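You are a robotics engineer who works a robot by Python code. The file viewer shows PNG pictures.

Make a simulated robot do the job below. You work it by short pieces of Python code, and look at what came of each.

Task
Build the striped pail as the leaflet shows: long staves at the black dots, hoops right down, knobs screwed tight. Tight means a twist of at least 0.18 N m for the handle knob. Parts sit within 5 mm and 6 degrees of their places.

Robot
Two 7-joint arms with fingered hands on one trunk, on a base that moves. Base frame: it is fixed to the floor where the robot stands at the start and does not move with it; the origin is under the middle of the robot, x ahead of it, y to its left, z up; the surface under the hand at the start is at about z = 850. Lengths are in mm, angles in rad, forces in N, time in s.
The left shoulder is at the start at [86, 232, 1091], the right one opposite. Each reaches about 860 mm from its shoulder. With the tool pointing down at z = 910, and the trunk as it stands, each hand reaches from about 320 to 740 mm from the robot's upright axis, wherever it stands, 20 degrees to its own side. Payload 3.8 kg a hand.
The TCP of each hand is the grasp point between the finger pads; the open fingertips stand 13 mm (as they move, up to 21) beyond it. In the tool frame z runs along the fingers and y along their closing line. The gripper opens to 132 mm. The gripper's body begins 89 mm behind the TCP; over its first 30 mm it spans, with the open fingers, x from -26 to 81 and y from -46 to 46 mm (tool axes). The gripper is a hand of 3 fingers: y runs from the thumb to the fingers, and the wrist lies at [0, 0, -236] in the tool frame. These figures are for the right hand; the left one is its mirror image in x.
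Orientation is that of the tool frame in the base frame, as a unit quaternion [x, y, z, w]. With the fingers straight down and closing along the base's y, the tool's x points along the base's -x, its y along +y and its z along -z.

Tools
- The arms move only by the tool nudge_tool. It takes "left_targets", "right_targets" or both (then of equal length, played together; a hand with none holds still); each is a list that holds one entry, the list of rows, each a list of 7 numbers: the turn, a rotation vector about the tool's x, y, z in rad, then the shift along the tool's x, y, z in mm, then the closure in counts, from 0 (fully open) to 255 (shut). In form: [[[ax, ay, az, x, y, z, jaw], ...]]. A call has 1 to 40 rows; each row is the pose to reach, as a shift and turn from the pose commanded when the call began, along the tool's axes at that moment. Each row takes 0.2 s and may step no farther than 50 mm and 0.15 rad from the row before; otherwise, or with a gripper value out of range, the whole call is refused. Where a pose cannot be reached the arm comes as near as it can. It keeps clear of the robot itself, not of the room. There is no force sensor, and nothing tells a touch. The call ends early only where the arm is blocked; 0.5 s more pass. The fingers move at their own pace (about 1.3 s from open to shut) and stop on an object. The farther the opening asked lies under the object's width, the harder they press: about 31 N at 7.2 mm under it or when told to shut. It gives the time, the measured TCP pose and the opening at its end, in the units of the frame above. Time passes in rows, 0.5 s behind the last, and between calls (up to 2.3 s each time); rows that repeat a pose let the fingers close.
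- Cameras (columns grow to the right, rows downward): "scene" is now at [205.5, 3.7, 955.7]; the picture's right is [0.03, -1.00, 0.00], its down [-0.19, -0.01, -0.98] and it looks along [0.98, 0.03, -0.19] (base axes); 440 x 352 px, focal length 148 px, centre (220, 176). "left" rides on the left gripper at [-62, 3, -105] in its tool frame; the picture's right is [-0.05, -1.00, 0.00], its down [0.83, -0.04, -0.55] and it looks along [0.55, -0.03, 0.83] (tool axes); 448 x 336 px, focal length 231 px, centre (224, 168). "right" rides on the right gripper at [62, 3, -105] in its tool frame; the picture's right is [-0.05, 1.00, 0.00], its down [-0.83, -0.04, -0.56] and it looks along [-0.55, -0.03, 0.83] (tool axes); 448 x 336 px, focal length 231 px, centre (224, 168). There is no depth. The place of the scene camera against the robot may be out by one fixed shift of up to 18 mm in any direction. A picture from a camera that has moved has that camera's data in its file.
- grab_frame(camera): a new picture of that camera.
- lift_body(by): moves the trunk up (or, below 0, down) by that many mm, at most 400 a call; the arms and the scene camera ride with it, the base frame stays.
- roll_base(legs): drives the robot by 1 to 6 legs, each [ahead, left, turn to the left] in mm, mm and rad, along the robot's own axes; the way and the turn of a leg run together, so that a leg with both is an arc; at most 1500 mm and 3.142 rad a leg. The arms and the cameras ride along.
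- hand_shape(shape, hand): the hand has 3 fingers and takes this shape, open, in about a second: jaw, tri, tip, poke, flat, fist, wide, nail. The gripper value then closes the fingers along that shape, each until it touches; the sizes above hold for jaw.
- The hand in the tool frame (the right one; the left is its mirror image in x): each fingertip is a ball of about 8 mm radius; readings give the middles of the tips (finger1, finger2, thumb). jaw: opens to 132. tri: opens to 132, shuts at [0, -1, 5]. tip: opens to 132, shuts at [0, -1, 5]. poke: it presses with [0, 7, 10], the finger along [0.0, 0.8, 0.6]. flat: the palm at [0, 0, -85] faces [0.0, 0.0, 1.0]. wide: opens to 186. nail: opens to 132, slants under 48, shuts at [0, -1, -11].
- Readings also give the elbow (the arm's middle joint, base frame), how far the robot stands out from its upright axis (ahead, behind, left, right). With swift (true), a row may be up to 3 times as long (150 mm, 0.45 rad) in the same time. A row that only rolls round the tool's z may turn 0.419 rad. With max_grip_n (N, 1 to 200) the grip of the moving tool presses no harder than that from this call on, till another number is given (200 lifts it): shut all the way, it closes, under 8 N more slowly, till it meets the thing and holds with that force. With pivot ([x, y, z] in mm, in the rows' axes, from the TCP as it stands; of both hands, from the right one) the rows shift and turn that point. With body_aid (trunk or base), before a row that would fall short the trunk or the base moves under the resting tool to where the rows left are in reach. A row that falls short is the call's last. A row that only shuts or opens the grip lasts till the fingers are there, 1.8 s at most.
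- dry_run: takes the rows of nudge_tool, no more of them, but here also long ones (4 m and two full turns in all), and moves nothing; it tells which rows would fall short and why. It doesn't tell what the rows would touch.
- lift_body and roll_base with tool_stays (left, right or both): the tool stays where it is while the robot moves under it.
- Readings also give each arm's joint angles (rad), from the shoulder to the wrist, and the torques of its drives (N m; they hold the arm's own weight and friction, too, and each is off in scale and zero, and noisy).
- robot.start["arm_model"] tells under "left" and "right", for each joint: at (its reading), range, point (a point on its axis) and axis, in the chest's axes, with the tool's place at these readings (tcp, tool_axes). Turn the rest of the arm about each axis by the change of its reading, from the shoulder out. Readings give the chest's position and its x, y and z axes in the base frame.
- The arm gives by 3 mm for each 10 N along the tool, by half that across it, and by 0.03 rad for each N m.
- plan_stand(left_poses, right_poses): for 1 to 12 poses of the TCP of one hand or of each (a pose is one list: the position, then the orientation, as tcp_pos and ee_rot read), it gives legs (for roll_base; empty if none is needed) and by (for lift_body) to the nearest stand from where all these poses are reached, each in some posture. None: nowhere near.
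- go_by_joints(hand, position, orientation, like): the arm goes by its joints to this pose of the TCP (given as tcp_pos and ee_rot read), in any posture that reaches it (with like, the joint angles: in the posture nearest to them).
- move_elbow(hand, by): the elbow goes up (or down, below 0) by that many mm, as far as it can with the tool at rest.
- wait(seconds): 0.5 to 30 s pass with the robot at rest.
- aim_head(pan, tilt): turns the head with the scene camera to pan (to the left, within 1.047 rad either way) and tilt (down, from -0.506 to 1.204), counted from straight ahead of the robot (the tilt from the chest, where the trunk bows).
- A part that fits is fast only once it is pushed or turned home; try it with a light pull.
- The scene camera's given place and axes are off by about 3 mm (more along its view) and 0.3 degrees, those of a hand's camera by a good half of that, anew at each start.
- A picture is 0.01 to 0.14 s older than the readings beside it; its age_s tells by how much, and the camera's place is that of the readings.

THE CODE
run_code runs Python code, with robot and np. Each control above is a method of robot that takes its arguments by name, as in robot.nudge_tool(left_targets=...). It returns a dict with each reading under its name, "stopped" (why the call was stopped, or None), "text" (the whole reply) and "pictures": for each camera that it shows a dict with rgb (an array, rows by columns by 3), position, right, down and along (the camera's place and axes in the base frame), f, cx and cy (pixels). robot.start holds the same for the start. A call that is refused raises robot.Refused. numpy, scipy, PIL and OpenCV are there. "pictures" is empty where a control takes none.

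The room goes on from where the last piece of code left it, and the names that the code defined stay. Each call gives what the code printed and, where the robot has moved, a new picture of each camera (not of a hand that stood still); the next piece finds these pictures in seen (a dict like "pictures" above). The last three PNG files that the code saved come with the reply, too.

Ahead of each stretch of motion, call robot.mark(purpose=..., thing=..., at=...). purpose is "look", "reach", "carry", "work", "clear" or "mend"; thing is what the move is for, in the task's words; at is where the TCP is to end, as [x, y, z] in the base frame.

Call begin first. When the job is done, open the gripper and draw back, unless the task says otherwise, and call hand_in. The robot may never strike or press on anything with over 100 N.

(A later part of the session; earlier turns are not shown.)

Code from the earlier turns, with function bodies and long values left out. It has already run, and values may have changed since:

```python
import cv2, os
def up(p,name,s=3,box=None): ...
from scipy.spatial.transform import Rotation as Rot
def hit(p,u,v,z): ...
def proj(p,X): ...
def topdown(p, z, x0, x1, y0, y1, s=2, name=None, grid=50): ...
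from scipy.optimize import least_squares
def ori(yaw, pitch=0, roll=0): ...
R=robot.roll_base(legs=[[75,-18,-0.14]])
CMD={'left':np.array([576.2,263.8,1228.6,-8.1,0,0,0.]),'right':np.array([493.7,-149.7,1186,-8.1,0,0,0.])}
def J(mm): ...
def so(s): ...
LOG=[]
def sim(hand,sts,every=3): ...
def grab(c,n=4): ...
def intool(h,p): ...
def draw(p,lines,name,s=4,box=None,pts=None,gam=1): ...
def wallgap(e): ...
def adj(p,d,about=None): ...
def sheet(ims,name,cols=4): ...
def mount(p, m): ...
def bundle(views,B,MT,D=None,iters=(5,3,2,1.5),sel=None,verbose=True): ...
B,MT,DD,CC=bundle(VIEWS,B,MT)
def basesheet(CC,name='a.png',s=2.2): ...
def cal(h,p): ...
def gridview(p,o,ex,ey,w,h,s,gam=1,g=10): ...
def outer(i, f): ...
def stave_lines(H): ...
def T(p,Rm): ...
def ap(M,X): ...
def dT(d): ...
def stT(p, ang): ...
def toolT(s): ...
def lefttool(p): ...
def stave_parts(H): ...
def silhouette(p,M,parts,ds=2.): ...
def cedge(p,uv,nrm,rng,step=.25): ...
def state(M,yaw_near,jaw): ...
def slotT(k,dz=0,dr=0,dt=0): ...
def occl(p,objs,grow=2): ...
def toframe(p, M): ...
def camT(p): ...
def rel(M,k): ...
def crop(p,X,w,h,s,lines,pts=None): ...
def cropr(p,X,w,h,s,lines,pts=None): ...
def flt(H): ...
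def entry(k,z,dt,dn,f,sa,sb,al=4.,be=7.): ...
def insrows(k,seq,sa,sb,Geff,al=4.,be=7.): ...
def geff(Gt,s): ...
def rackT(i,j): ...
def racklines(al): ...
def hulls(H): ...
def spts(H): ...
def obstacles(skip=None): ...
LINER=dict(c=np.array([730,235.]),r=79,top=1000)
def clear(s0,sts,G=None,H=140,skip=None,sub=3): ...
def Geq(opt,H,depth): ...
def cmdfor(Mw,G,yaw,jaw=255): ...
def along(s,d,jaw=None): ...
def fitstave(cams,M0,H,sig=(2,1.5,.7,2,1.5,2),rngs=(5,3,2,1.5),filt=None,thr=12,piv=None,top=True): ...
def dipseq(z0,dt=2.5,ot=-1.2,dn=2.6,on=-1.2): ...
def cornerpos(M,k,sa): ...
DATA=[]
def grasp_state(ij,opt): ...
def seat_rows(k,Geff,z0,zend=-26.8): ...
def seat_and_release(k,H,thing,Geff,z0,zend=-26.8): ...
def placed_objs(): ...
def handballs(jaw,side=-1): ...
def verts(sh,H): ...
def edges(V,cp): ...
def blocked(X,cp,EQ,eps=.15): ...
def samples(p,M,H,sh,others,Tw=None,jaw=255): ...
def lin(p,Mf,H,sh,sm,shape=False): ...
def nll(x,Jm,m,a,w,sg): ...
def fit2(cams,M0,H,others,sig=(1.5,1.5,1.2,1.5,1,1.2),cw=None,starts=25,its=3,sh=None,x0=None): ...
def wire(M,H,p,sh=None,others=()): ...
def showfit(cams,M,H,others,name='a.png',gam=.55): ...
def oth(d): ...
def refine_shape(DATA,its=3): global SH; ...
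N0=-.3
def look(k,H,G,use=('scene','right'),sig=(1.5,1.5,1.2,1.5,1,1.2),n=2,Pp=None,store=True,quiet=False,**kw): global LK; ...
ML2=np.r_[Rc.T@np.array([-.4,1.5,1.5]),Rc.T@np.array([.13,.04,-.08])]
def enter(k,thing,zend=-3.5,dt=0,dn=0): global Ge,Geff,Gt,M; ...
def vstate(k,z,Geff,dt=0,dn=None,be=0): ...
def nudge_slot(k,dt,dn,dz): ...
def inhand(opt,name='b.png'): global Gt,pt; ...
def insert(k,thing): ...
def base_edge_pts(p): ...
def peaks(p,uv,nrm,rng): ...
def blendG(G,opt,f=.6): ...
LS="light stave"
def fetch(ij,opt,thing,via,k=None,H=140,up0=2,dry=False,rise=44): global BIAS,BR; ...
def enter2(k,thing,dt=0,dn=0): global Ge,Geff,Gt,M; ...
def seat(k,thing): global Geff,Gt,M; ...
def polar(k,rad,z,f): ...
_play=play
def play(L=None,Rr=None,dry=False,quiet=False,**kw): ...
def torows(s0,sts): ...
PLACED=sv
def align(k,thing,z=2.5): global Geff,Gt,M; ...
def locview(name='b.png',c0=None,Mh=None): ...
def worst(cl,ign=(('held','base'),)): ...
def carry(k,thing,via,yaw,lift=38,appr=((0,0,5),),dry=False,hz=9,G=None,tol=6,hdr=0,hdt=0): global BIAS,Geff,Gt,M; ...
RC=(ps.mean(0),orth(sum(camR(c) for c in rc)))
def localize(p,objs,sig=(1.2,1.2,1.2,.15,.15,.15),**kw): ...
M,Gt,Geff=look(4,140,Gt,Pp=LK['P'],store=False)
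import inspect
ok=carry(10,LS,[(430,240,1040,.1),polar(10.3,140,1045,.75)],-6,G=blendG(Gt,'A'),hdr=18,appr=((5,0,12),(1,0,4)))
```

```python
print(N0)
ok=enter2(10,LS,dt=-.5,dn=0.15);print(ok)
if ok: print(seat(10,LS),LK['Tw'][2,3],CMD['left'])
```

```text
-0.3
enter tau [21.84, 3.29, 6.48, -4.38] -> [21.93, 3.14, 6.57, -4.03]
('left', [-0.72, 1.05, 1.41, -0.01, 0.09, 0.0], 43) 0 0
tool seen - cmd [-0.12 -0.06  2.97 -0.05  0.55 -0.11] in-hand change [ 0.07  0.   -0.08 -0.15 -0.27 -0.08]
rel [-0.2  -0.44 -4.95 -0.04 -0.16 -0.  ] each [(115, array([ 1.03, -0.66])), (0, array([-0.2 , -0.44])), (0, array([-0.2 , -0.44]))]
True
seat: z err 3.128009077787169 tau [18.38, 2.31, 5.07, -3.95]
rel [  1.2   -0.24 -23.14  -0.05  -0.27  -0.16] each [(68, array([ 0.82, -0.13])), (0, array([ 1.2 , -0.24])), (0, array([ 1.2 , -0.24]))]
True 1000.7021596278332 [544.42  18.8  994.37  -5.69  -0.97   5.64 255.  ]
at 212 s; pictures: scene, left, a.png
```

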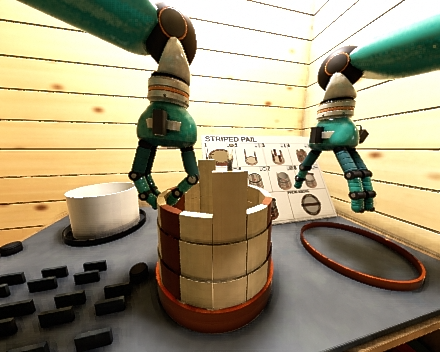

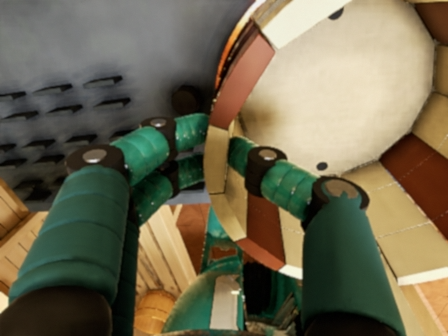

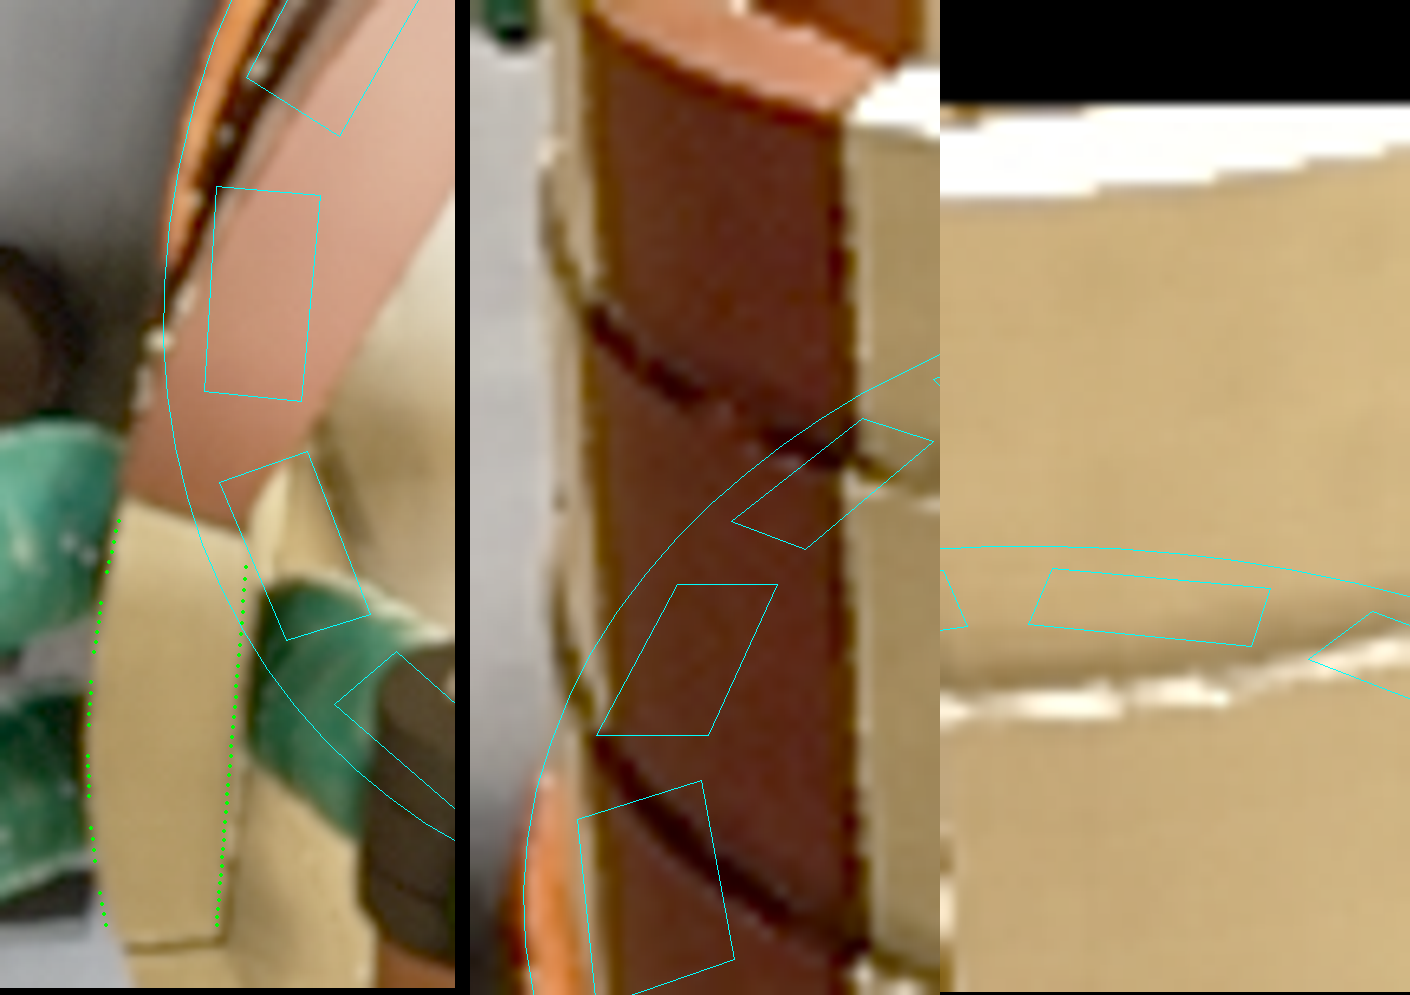

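```python
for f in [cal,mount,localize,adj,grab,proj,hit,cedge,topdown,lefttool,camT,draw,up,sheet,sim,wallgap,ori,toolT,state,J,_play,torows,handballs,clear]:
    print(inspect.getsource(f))
print(CC,ML2,RC.keys() if hasattr(RC,'keys') else RC)
print({k:v for k,v in R.items() if k not in('text','pictures')})
```

```text
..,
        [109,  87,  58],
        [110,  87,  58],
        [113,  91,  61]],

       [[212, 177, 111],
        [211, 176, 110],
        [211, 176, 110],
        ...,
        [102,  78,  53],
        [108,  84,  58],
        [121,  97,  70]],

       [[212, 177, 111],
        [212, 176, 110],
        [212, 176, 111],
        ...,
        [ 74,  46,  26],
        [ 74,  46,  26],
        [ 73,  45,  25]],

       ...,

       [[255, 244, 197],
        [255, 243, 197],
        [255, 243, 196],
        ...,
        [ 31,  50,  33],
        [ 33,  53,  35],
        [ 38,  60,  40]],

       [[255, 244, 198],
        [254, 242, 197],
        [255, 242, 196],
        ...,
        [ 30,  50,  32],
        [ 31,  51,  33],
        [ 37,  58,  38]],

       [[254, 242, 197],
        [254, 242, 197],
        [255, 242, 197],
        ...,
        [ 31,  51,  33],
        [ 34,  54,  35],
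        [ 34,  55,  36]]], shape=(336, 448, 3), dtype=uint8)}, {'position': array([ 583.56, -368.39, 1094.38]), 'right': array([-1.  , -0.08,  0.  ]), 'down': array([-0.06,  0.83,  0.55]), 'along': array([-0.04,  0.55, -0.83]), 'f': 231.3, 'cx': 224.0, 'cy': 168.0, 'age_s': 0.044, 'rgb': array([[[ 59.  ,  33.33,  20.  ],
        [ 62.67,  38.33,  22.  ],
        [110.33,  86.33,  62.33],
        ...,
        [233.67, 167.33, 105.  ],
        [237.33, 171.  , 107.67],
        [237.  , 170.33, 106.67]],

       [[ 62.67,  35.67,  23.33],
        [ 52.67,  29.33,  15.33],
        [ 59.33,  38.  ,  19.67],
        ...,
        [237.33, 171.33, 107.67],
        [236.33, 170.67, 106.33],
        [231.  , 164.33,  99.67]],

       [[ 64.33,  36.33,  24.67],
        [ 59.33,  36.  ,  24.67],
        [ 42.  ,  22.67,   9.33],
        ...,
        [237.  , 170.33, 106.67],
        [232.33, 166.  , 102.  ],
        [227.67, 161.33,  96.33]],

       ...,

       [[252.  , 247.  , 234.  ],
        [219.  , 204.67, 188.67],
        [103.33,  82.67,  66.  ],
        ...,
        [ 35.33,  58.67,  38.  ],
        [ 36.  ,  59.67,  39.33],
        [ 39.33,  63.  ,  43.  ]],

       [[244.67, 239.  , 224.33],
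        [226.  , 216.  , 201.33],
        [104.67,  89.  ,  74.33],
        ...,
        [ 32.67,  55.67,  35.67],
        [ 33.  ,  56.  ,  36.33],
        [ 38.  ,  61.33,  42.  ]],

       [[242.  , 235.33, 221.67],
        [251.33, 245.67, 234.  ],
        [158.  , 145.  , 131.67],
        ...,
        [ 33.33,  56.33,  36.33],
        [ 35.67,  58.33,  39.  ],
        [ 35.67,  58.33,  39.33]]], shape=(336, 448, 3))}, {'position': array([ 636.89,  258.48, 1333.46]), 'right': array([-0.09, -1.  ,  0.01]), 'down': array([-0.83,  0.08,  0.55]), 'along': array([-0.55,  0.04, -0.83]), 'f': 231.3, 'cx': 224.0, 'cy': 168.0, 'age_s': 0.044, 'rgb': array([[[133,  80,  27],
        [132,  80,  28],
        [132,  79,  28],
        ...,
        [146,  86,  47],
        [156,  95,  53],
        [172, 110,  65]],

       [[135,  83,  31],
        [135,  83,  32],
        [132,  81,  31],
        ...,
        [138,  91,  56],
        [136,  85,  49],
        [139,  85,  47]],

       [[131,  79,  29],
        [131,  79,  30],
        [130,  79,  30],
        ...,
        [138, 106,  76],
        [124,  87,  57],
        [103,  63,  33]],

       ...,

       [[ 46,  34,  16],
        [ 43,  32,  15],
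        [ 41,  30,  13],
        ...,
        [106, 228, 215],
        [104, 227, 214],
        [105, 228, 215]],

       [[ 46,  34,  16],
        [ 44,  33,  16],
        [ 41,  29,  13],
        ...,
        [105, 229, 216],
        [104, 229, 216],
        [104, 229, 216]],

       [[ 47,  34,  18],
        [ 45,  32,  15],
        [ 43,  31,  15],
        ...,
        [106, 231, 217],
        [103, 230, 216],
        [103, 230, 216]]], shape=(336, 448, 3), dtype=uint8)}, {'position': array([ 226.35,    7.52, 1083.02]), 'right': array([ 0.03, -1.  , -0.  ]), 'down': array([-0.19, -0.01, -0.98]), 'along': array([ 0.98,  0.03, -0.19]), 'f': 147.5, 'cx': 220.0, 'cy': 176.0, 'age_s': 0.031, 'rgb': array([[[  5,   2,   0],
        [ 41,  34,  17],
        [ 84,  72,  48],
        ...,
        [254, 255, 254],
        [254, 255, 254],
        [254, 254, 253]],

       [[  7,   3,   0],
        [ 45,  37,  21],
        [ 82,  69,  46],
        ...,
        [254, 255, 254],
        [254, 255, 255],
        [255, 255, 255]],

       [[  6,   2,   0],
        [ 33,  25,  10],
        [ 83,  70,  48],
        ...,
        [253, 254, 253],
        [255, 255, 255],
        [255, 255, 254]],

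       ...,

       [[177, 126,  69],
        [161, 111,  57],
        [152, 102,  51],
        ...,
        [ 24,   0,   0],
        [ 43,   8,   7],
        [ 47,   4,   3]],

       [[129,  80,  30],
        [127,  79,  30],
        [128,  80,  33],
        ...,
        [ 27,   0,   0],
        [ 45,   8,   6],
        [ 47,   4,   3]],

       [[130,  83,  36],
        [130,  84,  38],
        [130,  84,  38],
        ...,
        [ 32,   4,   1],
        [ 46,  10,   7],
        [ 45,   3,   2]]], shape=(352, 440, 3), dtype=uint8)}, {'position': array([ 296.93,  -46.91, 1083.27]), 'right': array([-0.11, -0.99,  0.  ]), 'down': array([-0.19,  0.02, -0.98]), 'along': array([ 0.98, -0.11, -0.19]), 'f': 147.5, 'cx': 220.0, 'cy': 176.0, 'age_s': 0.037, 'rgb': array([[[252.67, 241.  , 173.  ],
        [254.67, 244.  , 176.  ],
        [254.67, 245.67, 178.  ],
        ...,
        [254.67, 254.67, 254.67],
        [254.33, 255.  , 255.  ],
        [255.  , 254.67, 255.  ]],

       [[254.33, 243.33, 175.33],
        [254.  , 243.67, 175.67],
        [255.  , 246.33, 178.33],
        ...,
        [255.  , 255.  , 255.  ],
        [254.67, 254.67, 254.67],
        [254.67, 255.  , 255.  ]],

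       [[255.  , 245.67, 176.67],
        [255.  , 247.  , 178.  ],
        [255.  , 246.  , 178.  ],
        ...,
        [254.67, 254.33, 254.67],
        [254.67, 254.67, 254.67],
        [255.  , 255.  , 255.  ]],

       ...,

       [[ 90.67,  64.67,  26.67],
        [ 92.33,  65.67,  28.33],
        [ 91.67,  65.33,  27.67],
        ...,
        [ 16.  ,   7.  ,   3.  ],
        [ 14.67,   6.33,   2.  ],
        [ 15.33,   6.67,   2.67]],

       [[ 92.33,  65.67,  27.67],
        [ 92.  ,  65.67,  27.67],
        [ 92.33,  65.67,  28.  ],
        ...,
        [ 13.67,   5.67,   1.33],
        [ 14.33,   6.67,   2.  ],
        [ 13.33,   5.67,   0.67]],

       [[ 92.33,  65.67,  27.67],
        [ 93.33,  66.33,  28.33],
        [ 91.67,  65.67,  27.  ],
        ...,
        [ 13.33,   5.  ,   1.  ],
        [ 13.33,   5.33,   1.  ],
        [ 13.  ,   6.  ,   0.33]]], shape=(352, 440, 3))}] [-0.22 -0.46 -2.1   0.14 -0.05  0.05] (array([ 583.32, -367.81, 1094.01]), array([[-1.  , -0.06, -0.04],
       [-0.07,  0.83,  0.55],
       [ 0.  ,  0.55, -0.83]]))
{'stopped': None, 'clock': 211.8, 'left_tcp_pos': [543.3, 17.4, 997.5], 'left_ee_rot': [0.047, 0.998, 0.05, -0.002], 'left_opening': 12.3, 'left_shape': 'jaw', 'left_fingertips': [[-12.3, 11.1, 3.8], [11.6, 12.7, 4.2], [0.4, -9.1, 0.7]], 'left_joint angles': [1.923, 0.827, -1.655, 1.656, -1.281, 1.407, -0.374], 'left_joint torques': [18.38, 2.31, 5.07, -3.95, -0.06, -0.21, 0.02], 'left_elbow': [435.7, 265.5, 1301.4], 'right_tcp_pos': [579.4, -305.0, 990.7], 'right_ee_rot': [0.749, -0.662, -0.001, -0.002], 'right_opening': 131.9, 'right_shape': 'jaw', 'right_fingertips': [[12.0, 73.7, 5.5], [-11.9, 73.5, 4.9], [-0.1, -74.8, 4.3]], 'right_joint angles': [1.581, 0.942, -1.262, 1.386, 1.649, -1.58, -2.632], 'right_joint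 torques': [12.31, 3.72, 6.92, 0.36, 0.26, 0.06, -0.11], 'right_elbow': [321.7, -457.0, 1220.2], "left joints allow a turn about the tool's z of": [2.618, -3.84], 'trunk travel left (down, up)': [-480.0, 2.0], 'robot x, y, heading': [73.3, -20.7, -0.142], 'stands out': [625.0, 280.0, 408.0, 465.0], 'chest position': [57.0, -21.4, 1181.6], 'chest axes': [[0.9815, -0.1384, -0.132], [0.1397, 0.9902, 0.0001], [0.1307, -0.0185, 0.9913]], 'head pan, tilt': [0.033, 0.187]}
at 212 s; pictures: none, as the robot has not moved
```

```python
from PIL import Image
Q0={c:grab(c,4) for c in('scene','right','left')}
def sv(name,a): Image.fromarray(np.clip(a,0,255).astype(np.uint8)).save(name)
sv('a.png',cv2.resize(Q0['scene']['rgb'],None,fx=3,fy=3,interpolation=cv2.INTER_CUBIC))
sv('b.png',cv2.resize(Q0['right']['rgb'],None,fx=3,fy=3,interpolation=cv2.INTER_CUBIC))
```

```text
at 212 s; pictures: a.png, b.png
```

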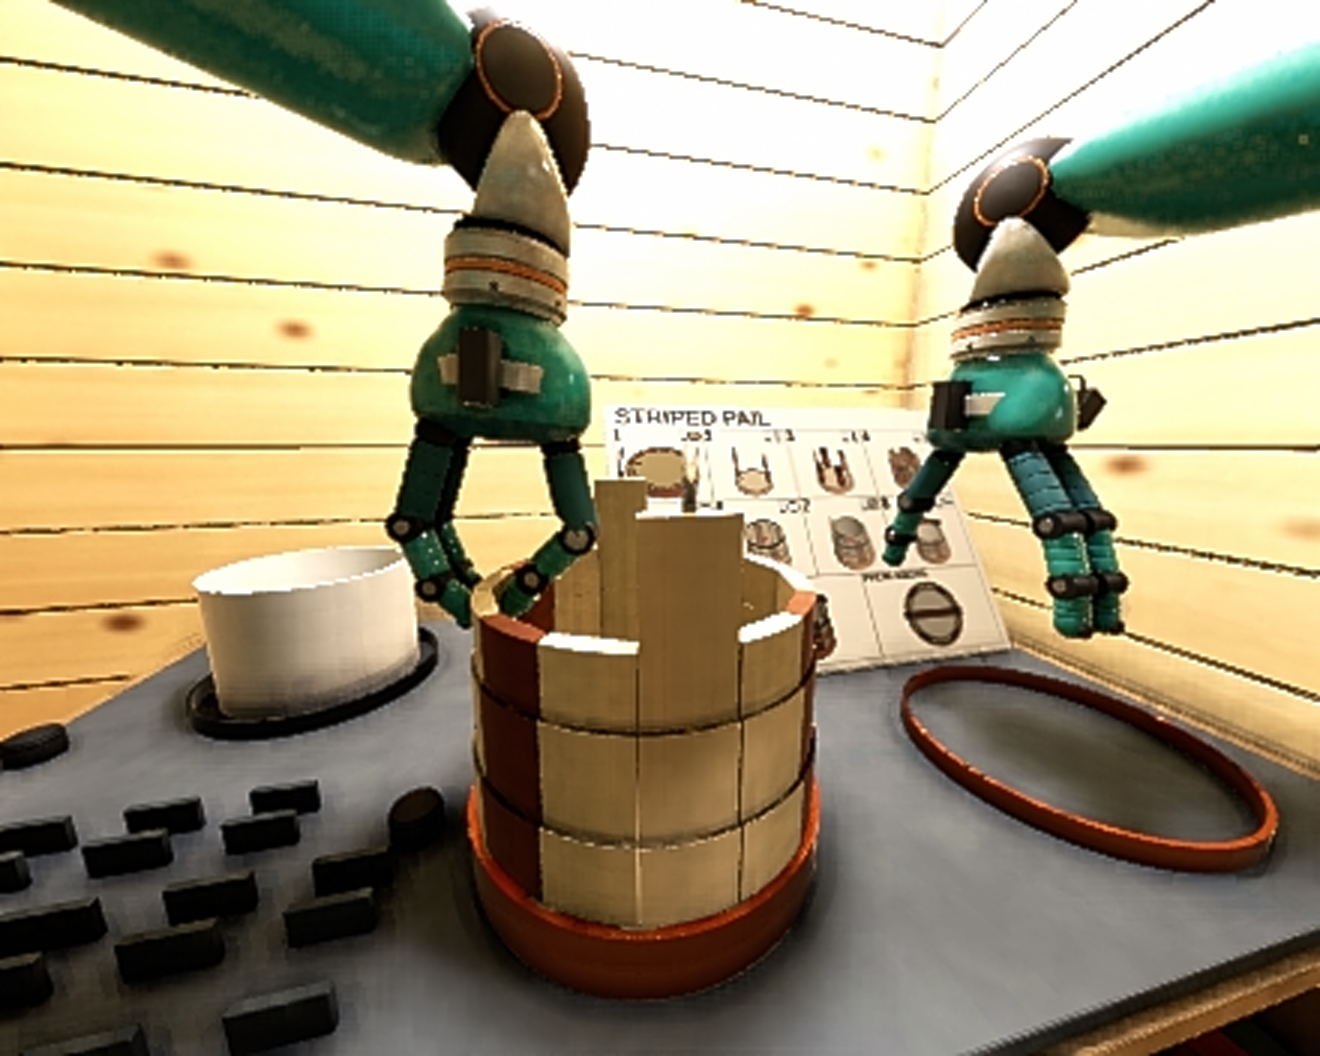

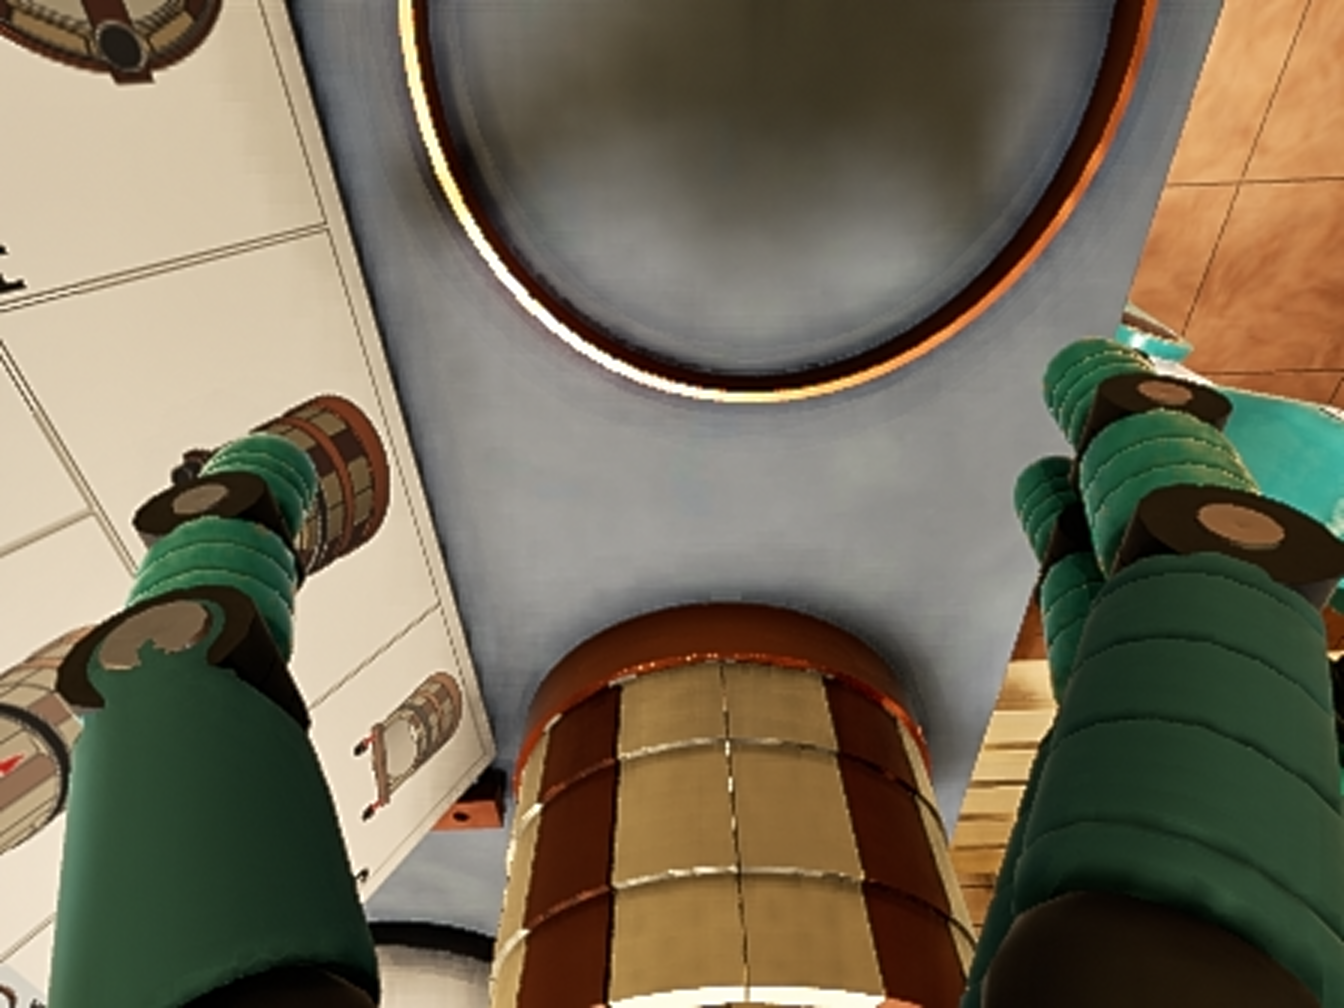

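```python
def ringM(x): return T(x[:3],Rot.from_rotvec(np.radians([x[3],x[4],0])))
def ringpts(x,p,n=120,occ=None):
    # x: cx,cy,cz(bottom),rx,ry,Ri,Ro,h ; returns list of (angle,which)
    M_=ringM(x);c=ap(np.linalg.inv(M_),np.array(p['position'],float));a=np.linspace(0,2*np.pi,n,endpoint=False);u=np.stack([np.cos(a),np.sin(a)],1)
    d=u@c[:2];above=c[2]>x[7];below=c[2]<0;out=[]
    fo=d>x[6]+3;fi=d<x[5]-3
    for w,m in enumerate([np.full(n,above)|fo,np.full(n,above)|fi,np.full(n,below)|fo,np.full(n,below)|fi]):
        out+=[(aa,w) for aa in a[m]]
    return np.array(out)
def ringX(x,aw,da=0):
    a=aw[:,0]+da;w=aw[:,1].astype(int);r=np.where(w%2==0,x[6],x[5]);z=np.where(w<2,x[7],0)
    return ap(ringM(x),np.stack([r*np.cos(a),r*np.sin(a),z],1))
def green(p,uv,rad=3):
    A=np.asarray(p['rgb'],float);g=((A[...,1]>A[...,0]*1.18+4)).astype(np.uint8);g=cv2.dilate(cv2.morphologyEx(g,cv2.MORPH_OPEN,np.ones((3,3))),np.ones((2*rad+1,2*rad+1)))
    H,W=g.shape;return g[np.clip(uv[:,1].astype(int),0,H-1),np.clip(uv[:,0].astype(int),0,W-1)]>0
def ringfit(cams,x0,sig,rngs=(3,2,1.5,1.2),thr=9,keep=None,show='a.png',zoom=4,gam=1):
    x0=np.array(x0,float);x=x0.copy();sig=np.array(sig,float)
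    for rng in rngs:
        S_=[]
        for ci,p in enumerate(cams):
            aw=ringpts(x,p);X=ringX(x,aw);fr=(X-p['position'])@p['along']>10;aw=aw[fr];X=X[fr]
            if keep is not None: m=keep(ci,p,X,aw);aw=aw[m];X=X[m]
            uv=proj(p,X);tn=proj(p,ringX(x,aw,.01))-uv;tn/=np.linalg.norm(tn,axis=1)[:,None];nr=np.stack([-tn[:,1],tn[:,0]],1)
            # drop edges that lie too near to a sister edge
            sep=np.full(len(aw),9.)
            for w in range(4):
                o=aw.copy();o[:,1]=w;vis=np.array([(np.abs(aw[:,0]-a_)<1e-6)[aw[:,1]==w].any() for a_ in aw[:,0]])&(aw[:,1]!=w)
                dd=np.abs(((proj(p,ringX(x,o))-uv)*nr).sum(1));sep=np.where(vis,np.minimum(sep,dd),sep)
            e,g=cedge(p,uv,nr,rng);ok=(g>thr)&~green(p,uv)&(sep>1.3)
            S_.append((p,aw[ok],e[ok],nr[ok]))
        def f(d):
            xx=x0+d*sig
            return np.concatenate([((proj(p,ringX(xx,aw))-e)*nr).sum(1)/.4 for p,aw,e,nr in S_ if len(aw)]+[d])
        s=least_squares(f,(x-x0)/sig,loss='soft_l1');x=x0+s.x*sig
    r=f(s.x)[:-8]*.4;print('ring',x.round(2),'n',[len(a[1]) for a in S_],'mad px',np.median(np.abs(r)).round(2))
    if show:
        ims=[]
        for p,aw,e,nr in S_:
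            al=ringpts(x,p);X=ringX(x,al);X=X[(X-p['position'])@p['along']>10];uv=proj(p,X);H,W=p['rgb'].shape[:2]
            lo=np.maximum(uv.min(0)-8,0);hi=np.minimum(uv.max(0)+8,[W,H]);z=min(8,1300/(hi-lo)[0],(1300/len(cams))/(hi-lo)[1])
            ims.append(draw(p,[],None,z,[*lo,*hi],pts=uv,gam=gam))
        sheet(ims,show,1)
    return x
def cams_of(Pp,objs=None):
    objs=placed_objs() if objs is None else objs;out={}
    for c,p in Pp.items():
        p=cal(c,p)
        if c=='scene': q,d,e=localize(adj(p,np.array([-.1,-.3,0,0,-.01,-.03])),objs,sig=(.3,.3,.3,.04,.04,.04))
        elif c=='right': q,d,e=localize(adj(p,np.array([.5,-.3,-.5,-.01,-.03,-.02])),objs,sig=(.7,.7,.7,.1,.1,.1))
        else: q,d,e=localize(mount(p,ML2),objs)
        print(c,d.round(2),len(e));out[c]=q
    return out
PLACED[10]=140
C0=cams_of(Q0)
xr=ringfit([C0['right'],C0['scene']],[572,-388,861,0,0,95,99,12],[8,8,3,.01,.01,4,4,4],rngs=(6,4,2,1.5,1.2,1.2))
```

```text
scene [0. 0. 0. 0. 0. 0.] 0
right [0. 0. 0. 0. 0. 0.] 0
left [-0.95  0.62  0.39  0.    0.06 -0.06] 37
ring [ 569.81 -384.37  861.58    0.      0.     95.27   98.84    8.64] n [33, 86] mad px 0.4
at 212 s; pictures: a.png
```

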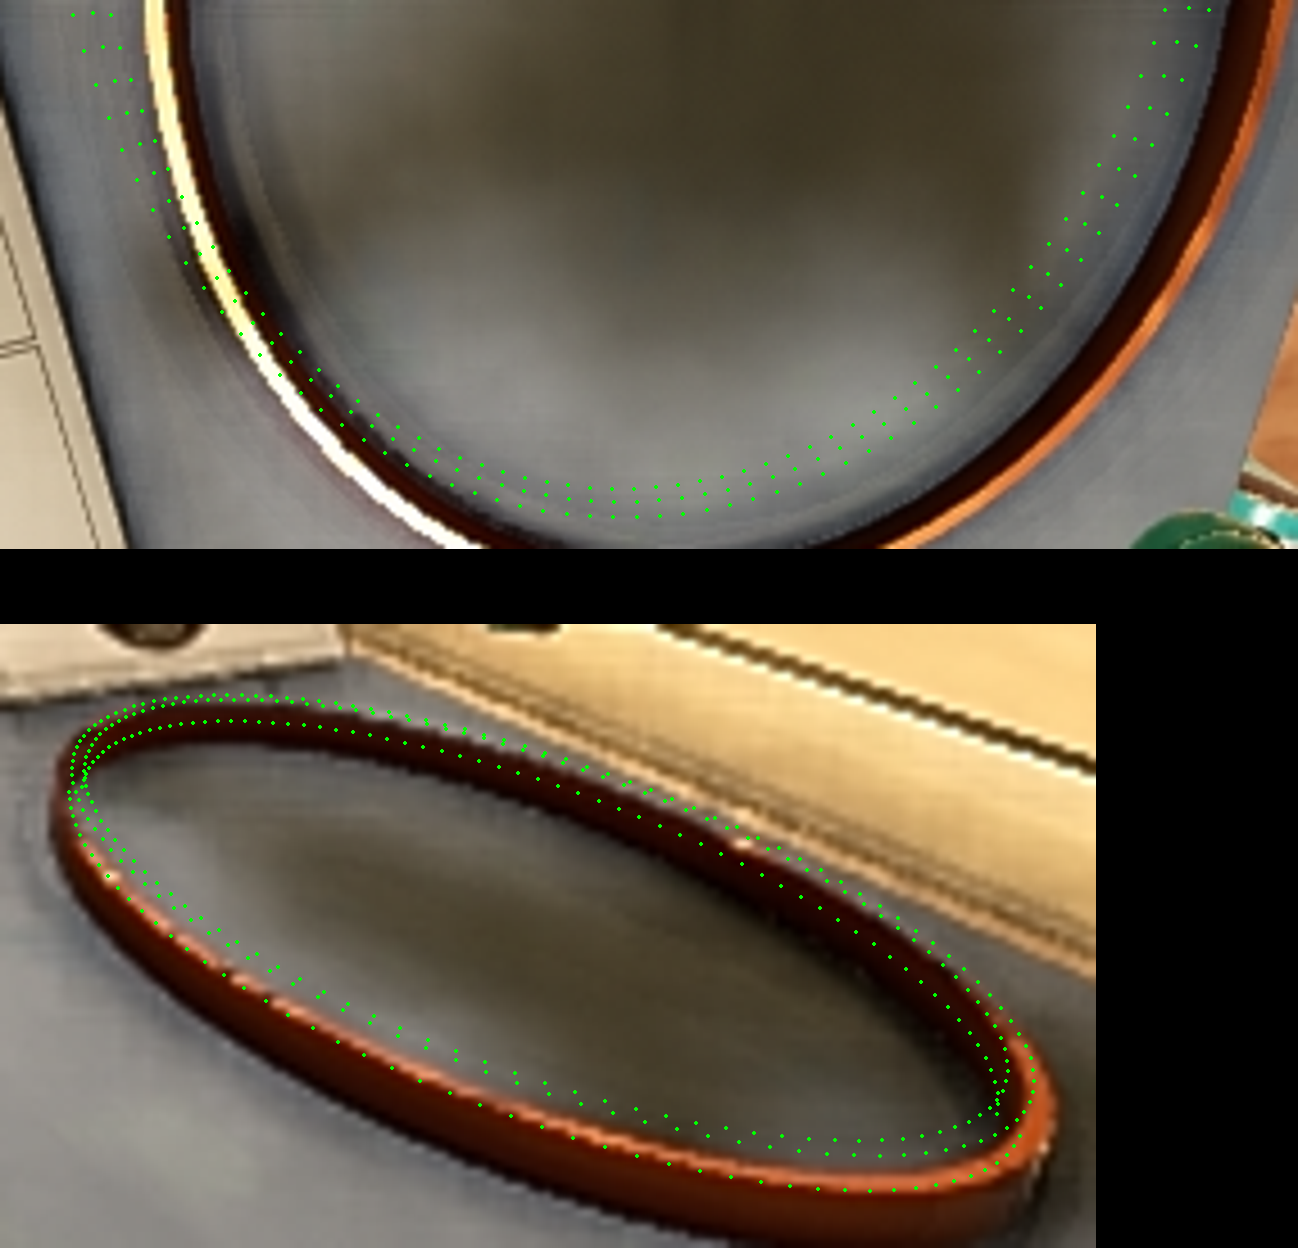

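```python
def circ(P_):
    P_=np.array(P_)[:,:2];A=np.c_[2*P_,np.ones(len(P_))];s=np.linalg.lstsq(A,(P_**2).sum(1),rcond=None)[0];return s[0],s[1],np.sqrt(s[2]+s[0]**2+s[1]**2)
cc=circ([hit(C0['right'],u/3,v/3,873) for u,v in[(400,2),(750,402),(1157,2),(490,275),(1003,305)]]);print(cc)
xr=ringfit([C0['right'],C0['scene']],[cc[0],cc[1],861,0,0,cc[2]-4,cc[2],12],[8,8,3,.01,.01,4,4,4],rngs=(2,1.5,1.2,1.2))
xr1=ringfit([C0['right']],xr,[8,8,.01,.01,.01,4,4,4],rngs=(1.5,1.2,1.2),show=None)
xr2=ringfit([C0['scene']],xr,[8,8,.01,.01,.01,4,4,4],rngs=(1.5,1.2,1.2),show=None)
```

```text
(np.float64(554.7383838031931), np.float64(-363.4832053798348), np.float64(99.46432915743374))
ring [ 555.56 -365.06  861.81    0.      0.     94.25   97.7    14.48] n [190, 176] mad px 0.19
ring [ 555.54 -365.08  861.81    0.      0.     94.37   97.97   14.  ] n [191] mad px 0.1
ring [ 554.93 -364.73  861.81    0.      0.     93.83   97.19   15.78] n [168] mad px 0.15
at 212 s; pictures: a.png
```

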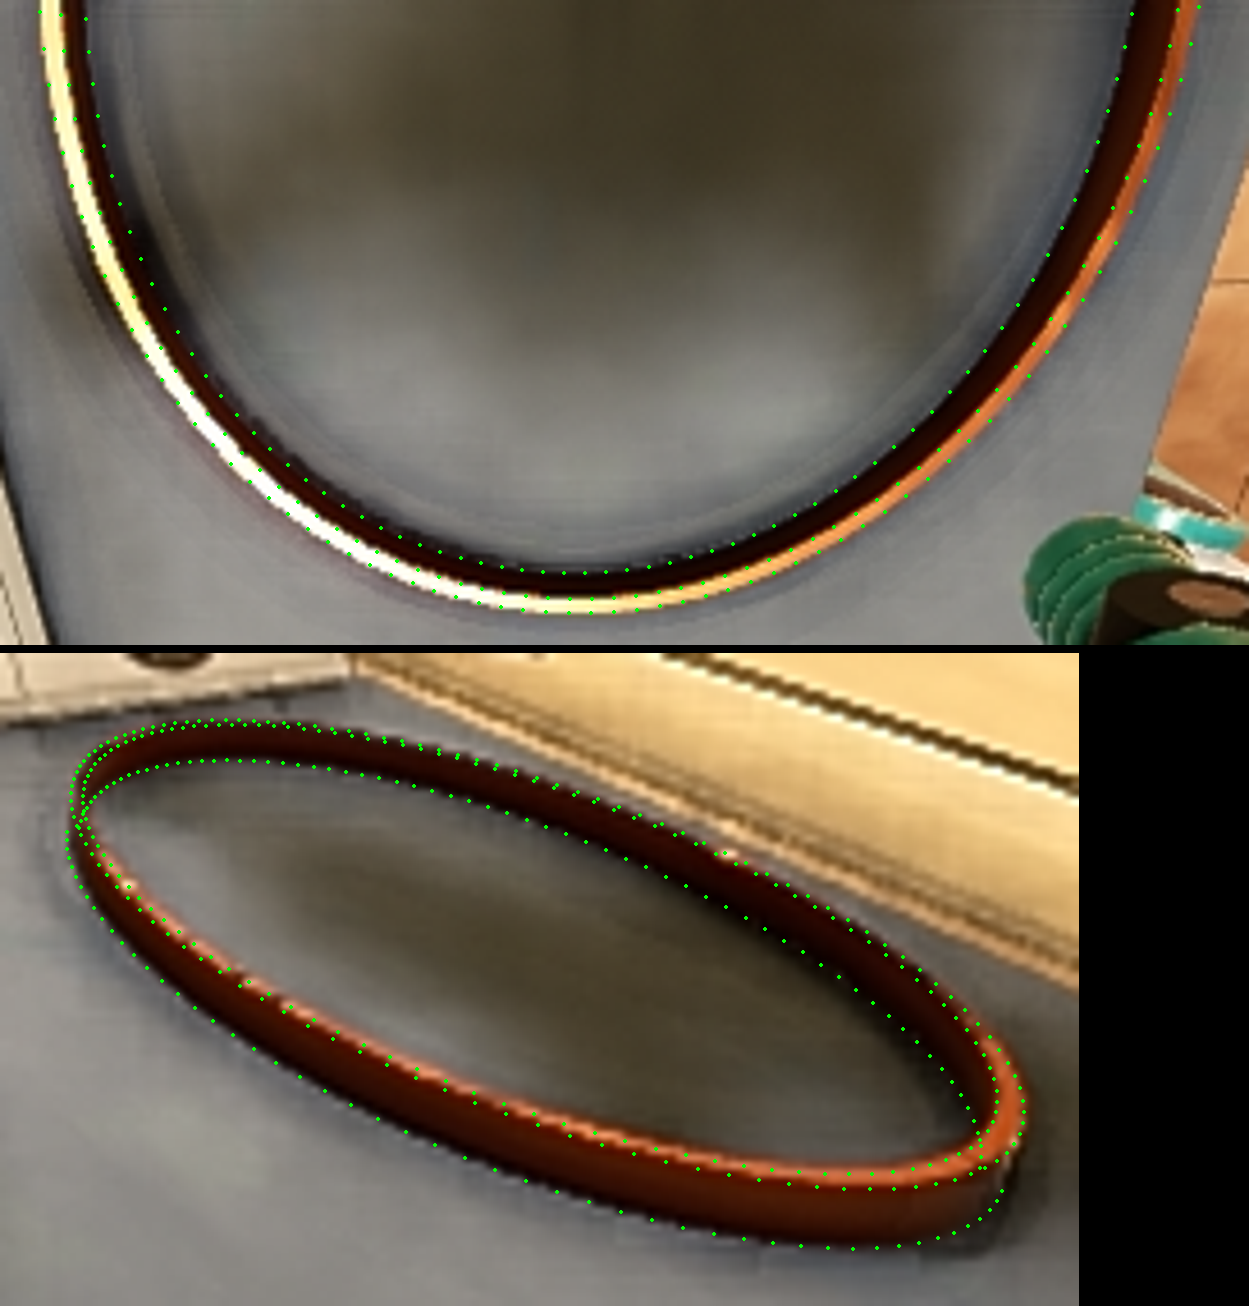

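```python
seen_=set()
for c_,r_ in LOG:
    for h in('left','right'):
        if h+'_fingertips' in r_:
            k_=(h,round(c_[h][6]),round(r_[h+'_opening']))
            if k_ not in seen_: seen_.add(k_);print(k_,r_[h+'_fingertips'])
def righttool(p): return mount(intool('right',p),MT['right'])
TwR=camT(C0['right'])@np.linalg.inv(camT(righttool(Q0['right'])));print(state(TwR,97,0)-CMD['right'],MT,LINER)
for i,p in enumerate(CC): print(i,np.round(p['position']),np.round(p['along'],2),p['f'])
print(len(DATA),[ (d['k'],np.round(d['cams'][0]['position']).tolist()) for d in DATA])
```

```text
('left', 158, 43) [[-11.7, 29.2, 4.0], [11.4, 29.1, 4.0], [0.0, -26.5, 2.0]]
('right', 0, 132) [[12.0, 73.7, 5.5], [-11.9, 73.5, 4.9], [-0.1, -74.8, 4.3]]
('left', 255, 7) [[-11.6, 11.3, 5.6], [12.0, 12.2, 4.7], [-0.3, -12.6, 3.9]]
('left', 255, 8) [[-11.6, 11.3, 5.6], [12.0, 10.9, 5.0], [-0.2, -10.4, 3.9]]
('left', 255, 10) [[-12.2, 12.1, 4.5], [11.5, 11.4, 4.0], [0.1, -9.2, 1.7]]
('left', 189, 34) [[-11.5, 24.2, 5.2], [11.8, 25.7, 5.3], [-0.1, -26.1, 4.1]]
('left', 255, 11) [[-12.0, 9.6, 4.1], [12.7, 10.8, 3.5], [-1.0, -10.4, 2.0]]
('left', 195, 23) [[-12.1, 17.9, 3.8], [11.0, 17.1, 4.0], [-0.3, -17.7, 2.6]]
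('left', 255, 13) [[-11.7, 11.5, 4.4], [12.7, 10.3, 3.3], [-0.3, -10.6, 0.8]]
('left', 195, 25) [[-12.3, 17.9, 3.6], [12.3, 18.0, 4.8], [-0.9, -17.3, 2.2]]
('left', 195, 28) [[-12.1, 20.1, 4.2], [11.8, 20.7, 5.2], [-0.1, -20.8, 2.6]]
('left', 255, 12) [[-12.8, 12.1, 4.3], [11.9, 10.4, 3.5], [0.0, -9.2, 2.0]]
('left', 195, 20) [[-12.0, 16.8, 4.2], [11.8, 15.3, 4.1], [-0.1, -14.8, 2.1]]
('left', 195, 24) [[-11.3, 17.8, 4.9], [12.2, 17.9, 3.7], [0.2, -15.8, 2.1]]
('left', 255, 14) [[-11.8, 11.4, 2.8], [11.9, 11.3, 2.7], [0.4, -9.3, 1.2]]
('left', 195, 21) [[-11.7, 15.2, 4.2], [12.2, 16.0, 4.2], [-0.5, -15.3, 1.8]]
('left', 255, 15) [[-11.6, 11.2, 3.3], [11.4, 12.1, 3.1], [0.1, -10.1, 0.4]]
('left', 195, 26) [[-12.3, 19.1, 3.9], [11.1, 18.2, 3.9], [0.5, -18.1, 1.9]]
('left', 195, 19) [[-12.2, 16.4, 4.9], [11.4, 15.2, 4.1], [-0.5, -14.6, 1.3]]
[ 2.07  1.14 -0.82  0.25  0.02 -0.01  0.  ] {'left': array([ 1.41,  0.94,  0.28, -0.03, -0.03,  0.04]), 'right': array([ 1.42, -1.55, -1.09,  0.18,  0.12,  0.01]), 'scene': array([ 0.03,  0.18,  1.01, -0.03,  0.09,  0.03]), 'soff': array([ 5.32,  3.41, -9.46])} {'c': array([730., 235.]), 'r': 79, 'top': 1000}
0 [ 371.  -62. 1186.] [ 0.55 -0.03 -0.83] 231.3
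1 [ 373.  -63. 1288.] [ 0.54 -0.02 -0.84] 231.3
2 [ 430. -137. 1292.] [ 0.54 -0.1  -0.83] 231.3
3 [ 584. -368. 1094.] [-0.04  0.55 -0.83] 231.3
4 [ 637.  258. 1333.] [-0.55  0.04 -0.83] 231.3
5 [ 226.    8. 1083.] [ 0.98  0.03 -0.19] 147.5
6 [ 297.  -47. 1083.] [ 0.98 -0.11 -0.19] 147.5
52 [(0, [450.0, -12.0, 1173.0]), (0, [451.0, -14.0, 1165.0]), (2, [441.0, -98.0, 1135.0]), (7, [618.0, 7.0, 1187.0]), (2, [444.0, -96.0, 1129.0]), (2, [444.0, -96.0, 1107.0]), (12, [522.0, 35.0, 1136.0]), (12, [525.0, 34.0, 1130.0]), (12, [523.0, 35.0, 1132.0]), (12, [523.0, 35.0, 1132.0]), (12, [524.0, 35.0, 1127.0]), (12, [524.0, 35.0, 1106.0]), (9, [630.0, -31.0, 1139.0]), (9, [629.0, -33.0, 1132.0]), (9, [628.0, -33.0, 1126.0]), (9, [629.0, -35.0, 1105.0]), (5, [646.0, -90.0, 1142.0]), (5, [647.0, -90.0, 1135.0]), (5, [647.0, -88.0, 1128.0]), (5, [647.0, -89.0, 1107.0]), (13, [468.0, 26.0, 1137.0]), (13, [488.0, 19.0, 1133.0]), (13, [488.0, 20.0, 1125.0]), (13, [487.0, 19.0, 1106.0]), (6, [606.0, -153.0, 1140.0]), (6, [588.0, -147.0, 1135.0]), (6, [589.0, -147.0, 1127.0]), (6, [587.0, -147.0, 1108.0]), (3, [589.0, -171.0, 1140.0]), (3, [583.0, -168.0, 1132.0]), (3, [582.0, -168.0, 1125.0]), (3, [583.0, -168.0, 1106.0]), (8, [651.0, -66.0, 1140.0]), (8, [633.0, -77.0, 1133.0]), (8, [633.0, -76.0, 1124.0]), (8, [633.0, -78.0, 1107.0]), (4, [625.0, -150.0, 1140.0]), (4, [625.0, -137.0, 1132.0]), (4, [626.0, -139.0, 1125.0]), (4, [623.0, -138.0, 1107.0]), (1, [420.0, -64.0, 1139.0]), (1, [438.0, -53.0, 1131.0]), (1, [438.0, -53.0, 1125.0]), (1, [437.0, -55.0, 1106.0]), (11, [574.0, 32.0, 1138.0]), (11, [571.0, 23.0, 1129.0]), (11, [572.0, 22.0, 1120.0]), (11, [572.0, 23.0, 1104.0]), (10, [608.0, 23.0, 1137.0]), (10, [605.0, 4.0, 1132.0]), (10, [605.0, 4.0, 1123.0]), (10, [606.0, 4.0, 1105.0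])]
at 212 s; pictures: none, as the robot has not moved
```

```python
sheet([draw(p,[],None,1.45,gam=.7) for p in CC[:6]],'a.png',2)
sheet([topdown(C0['scene'],861.5,380,900,-80,520,s=1.1),topdown(CC[5],861.5,380,900,-80,520,s=1.1),topdown(CC[1],861.5,380,900,-80,520,s=1.1),topdown(CC[4],861.5,380,900,-80,520,s=1.1)],'b.png',2)
```

```text
at 212 s; pictures: a.png, b.png
```

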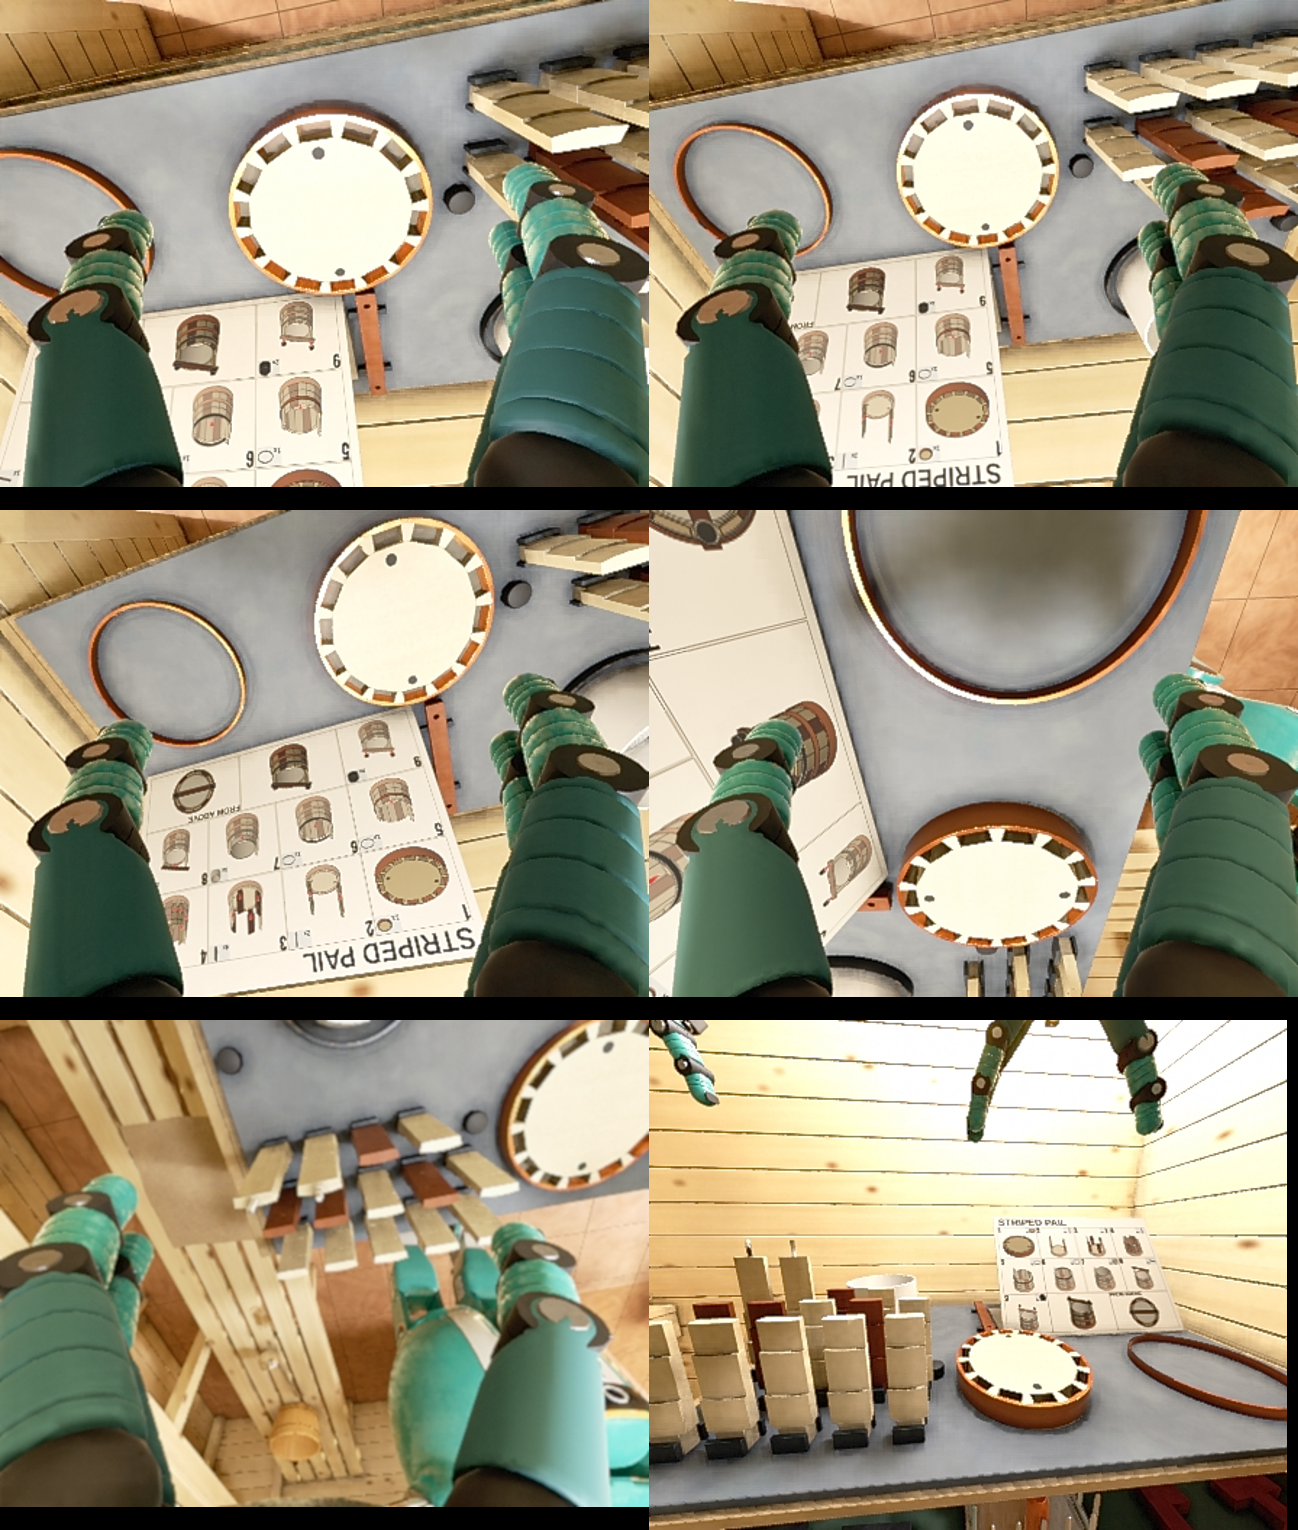

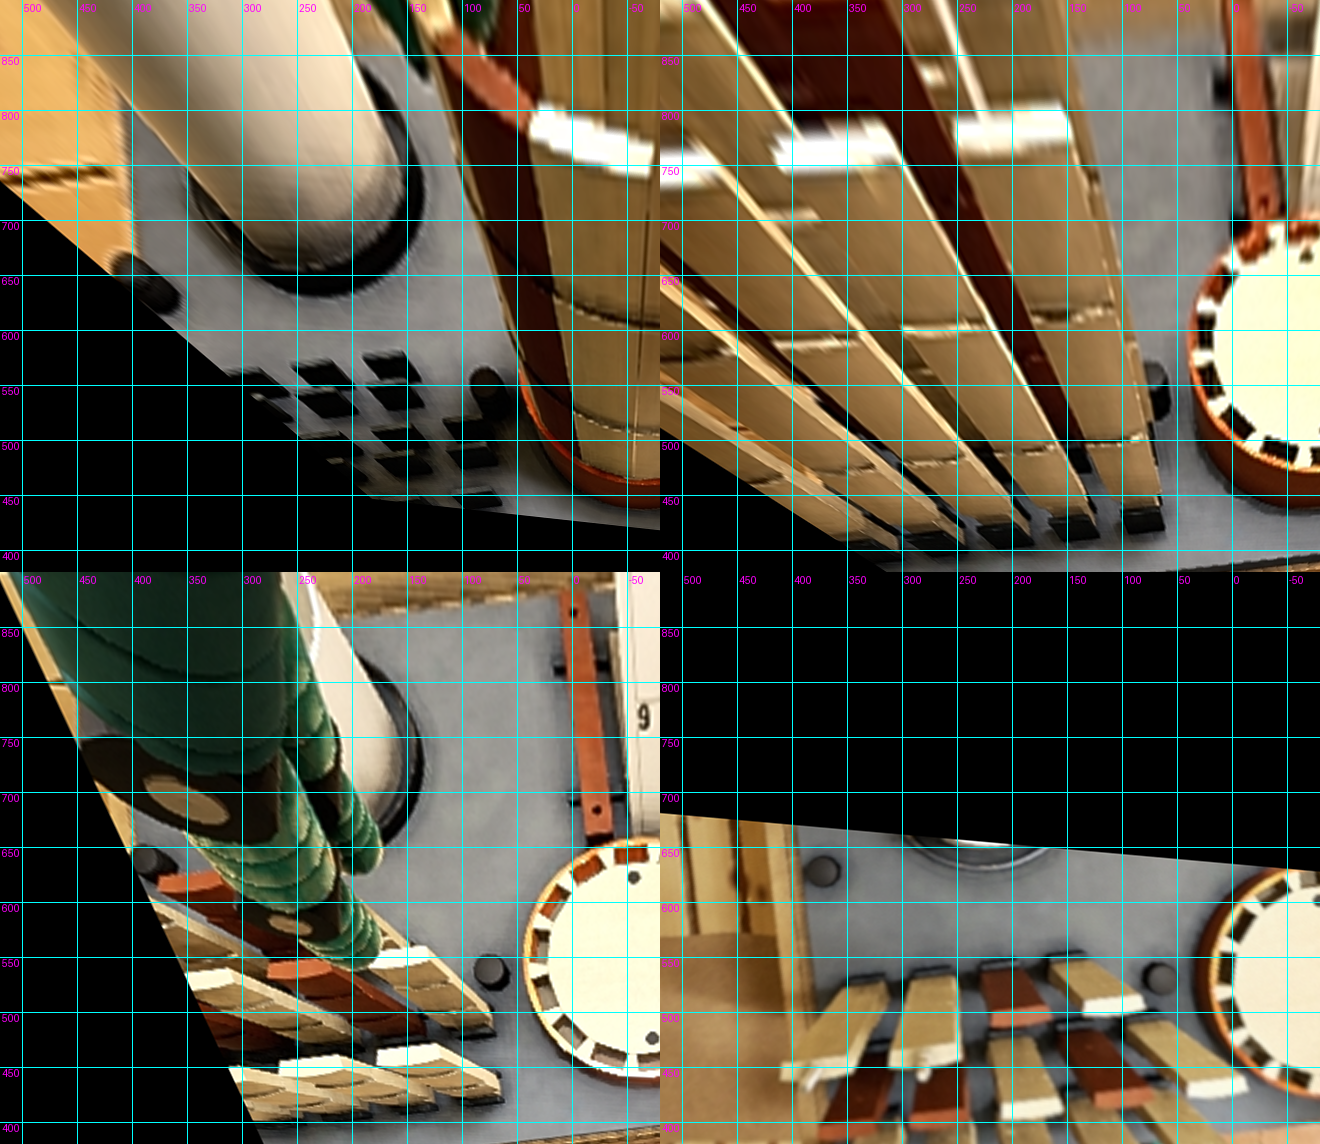

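```python
p=C0['scene']
draw(p,[],'a.png',12,(55,175,155,255),gam=.7)
lp=[d for d in DATA if d['k'] in(9,8,7,10,5)]
print([ (np.round(proj(d['cams'][0],[730,235,1000]))).tolist() for d in DATA[:8]])
draw(CC[5],[],'b.png',14,(125,165,200,205),gam=1.5)
draw(CC[2],[],'c.png',8,(320,80,448,220),gam=1)
```

```text
[[4876.0, -3131.0], [8430.0, -5472.0], [979.0, 208.0], [1167.0, -1559.0], [1062.0, 221.0], [1204.0, 256.0], [65.0, 1722.0], [93.0, 1463.0]]
at 212 s; pictures: a.png, b.png, c.png
```

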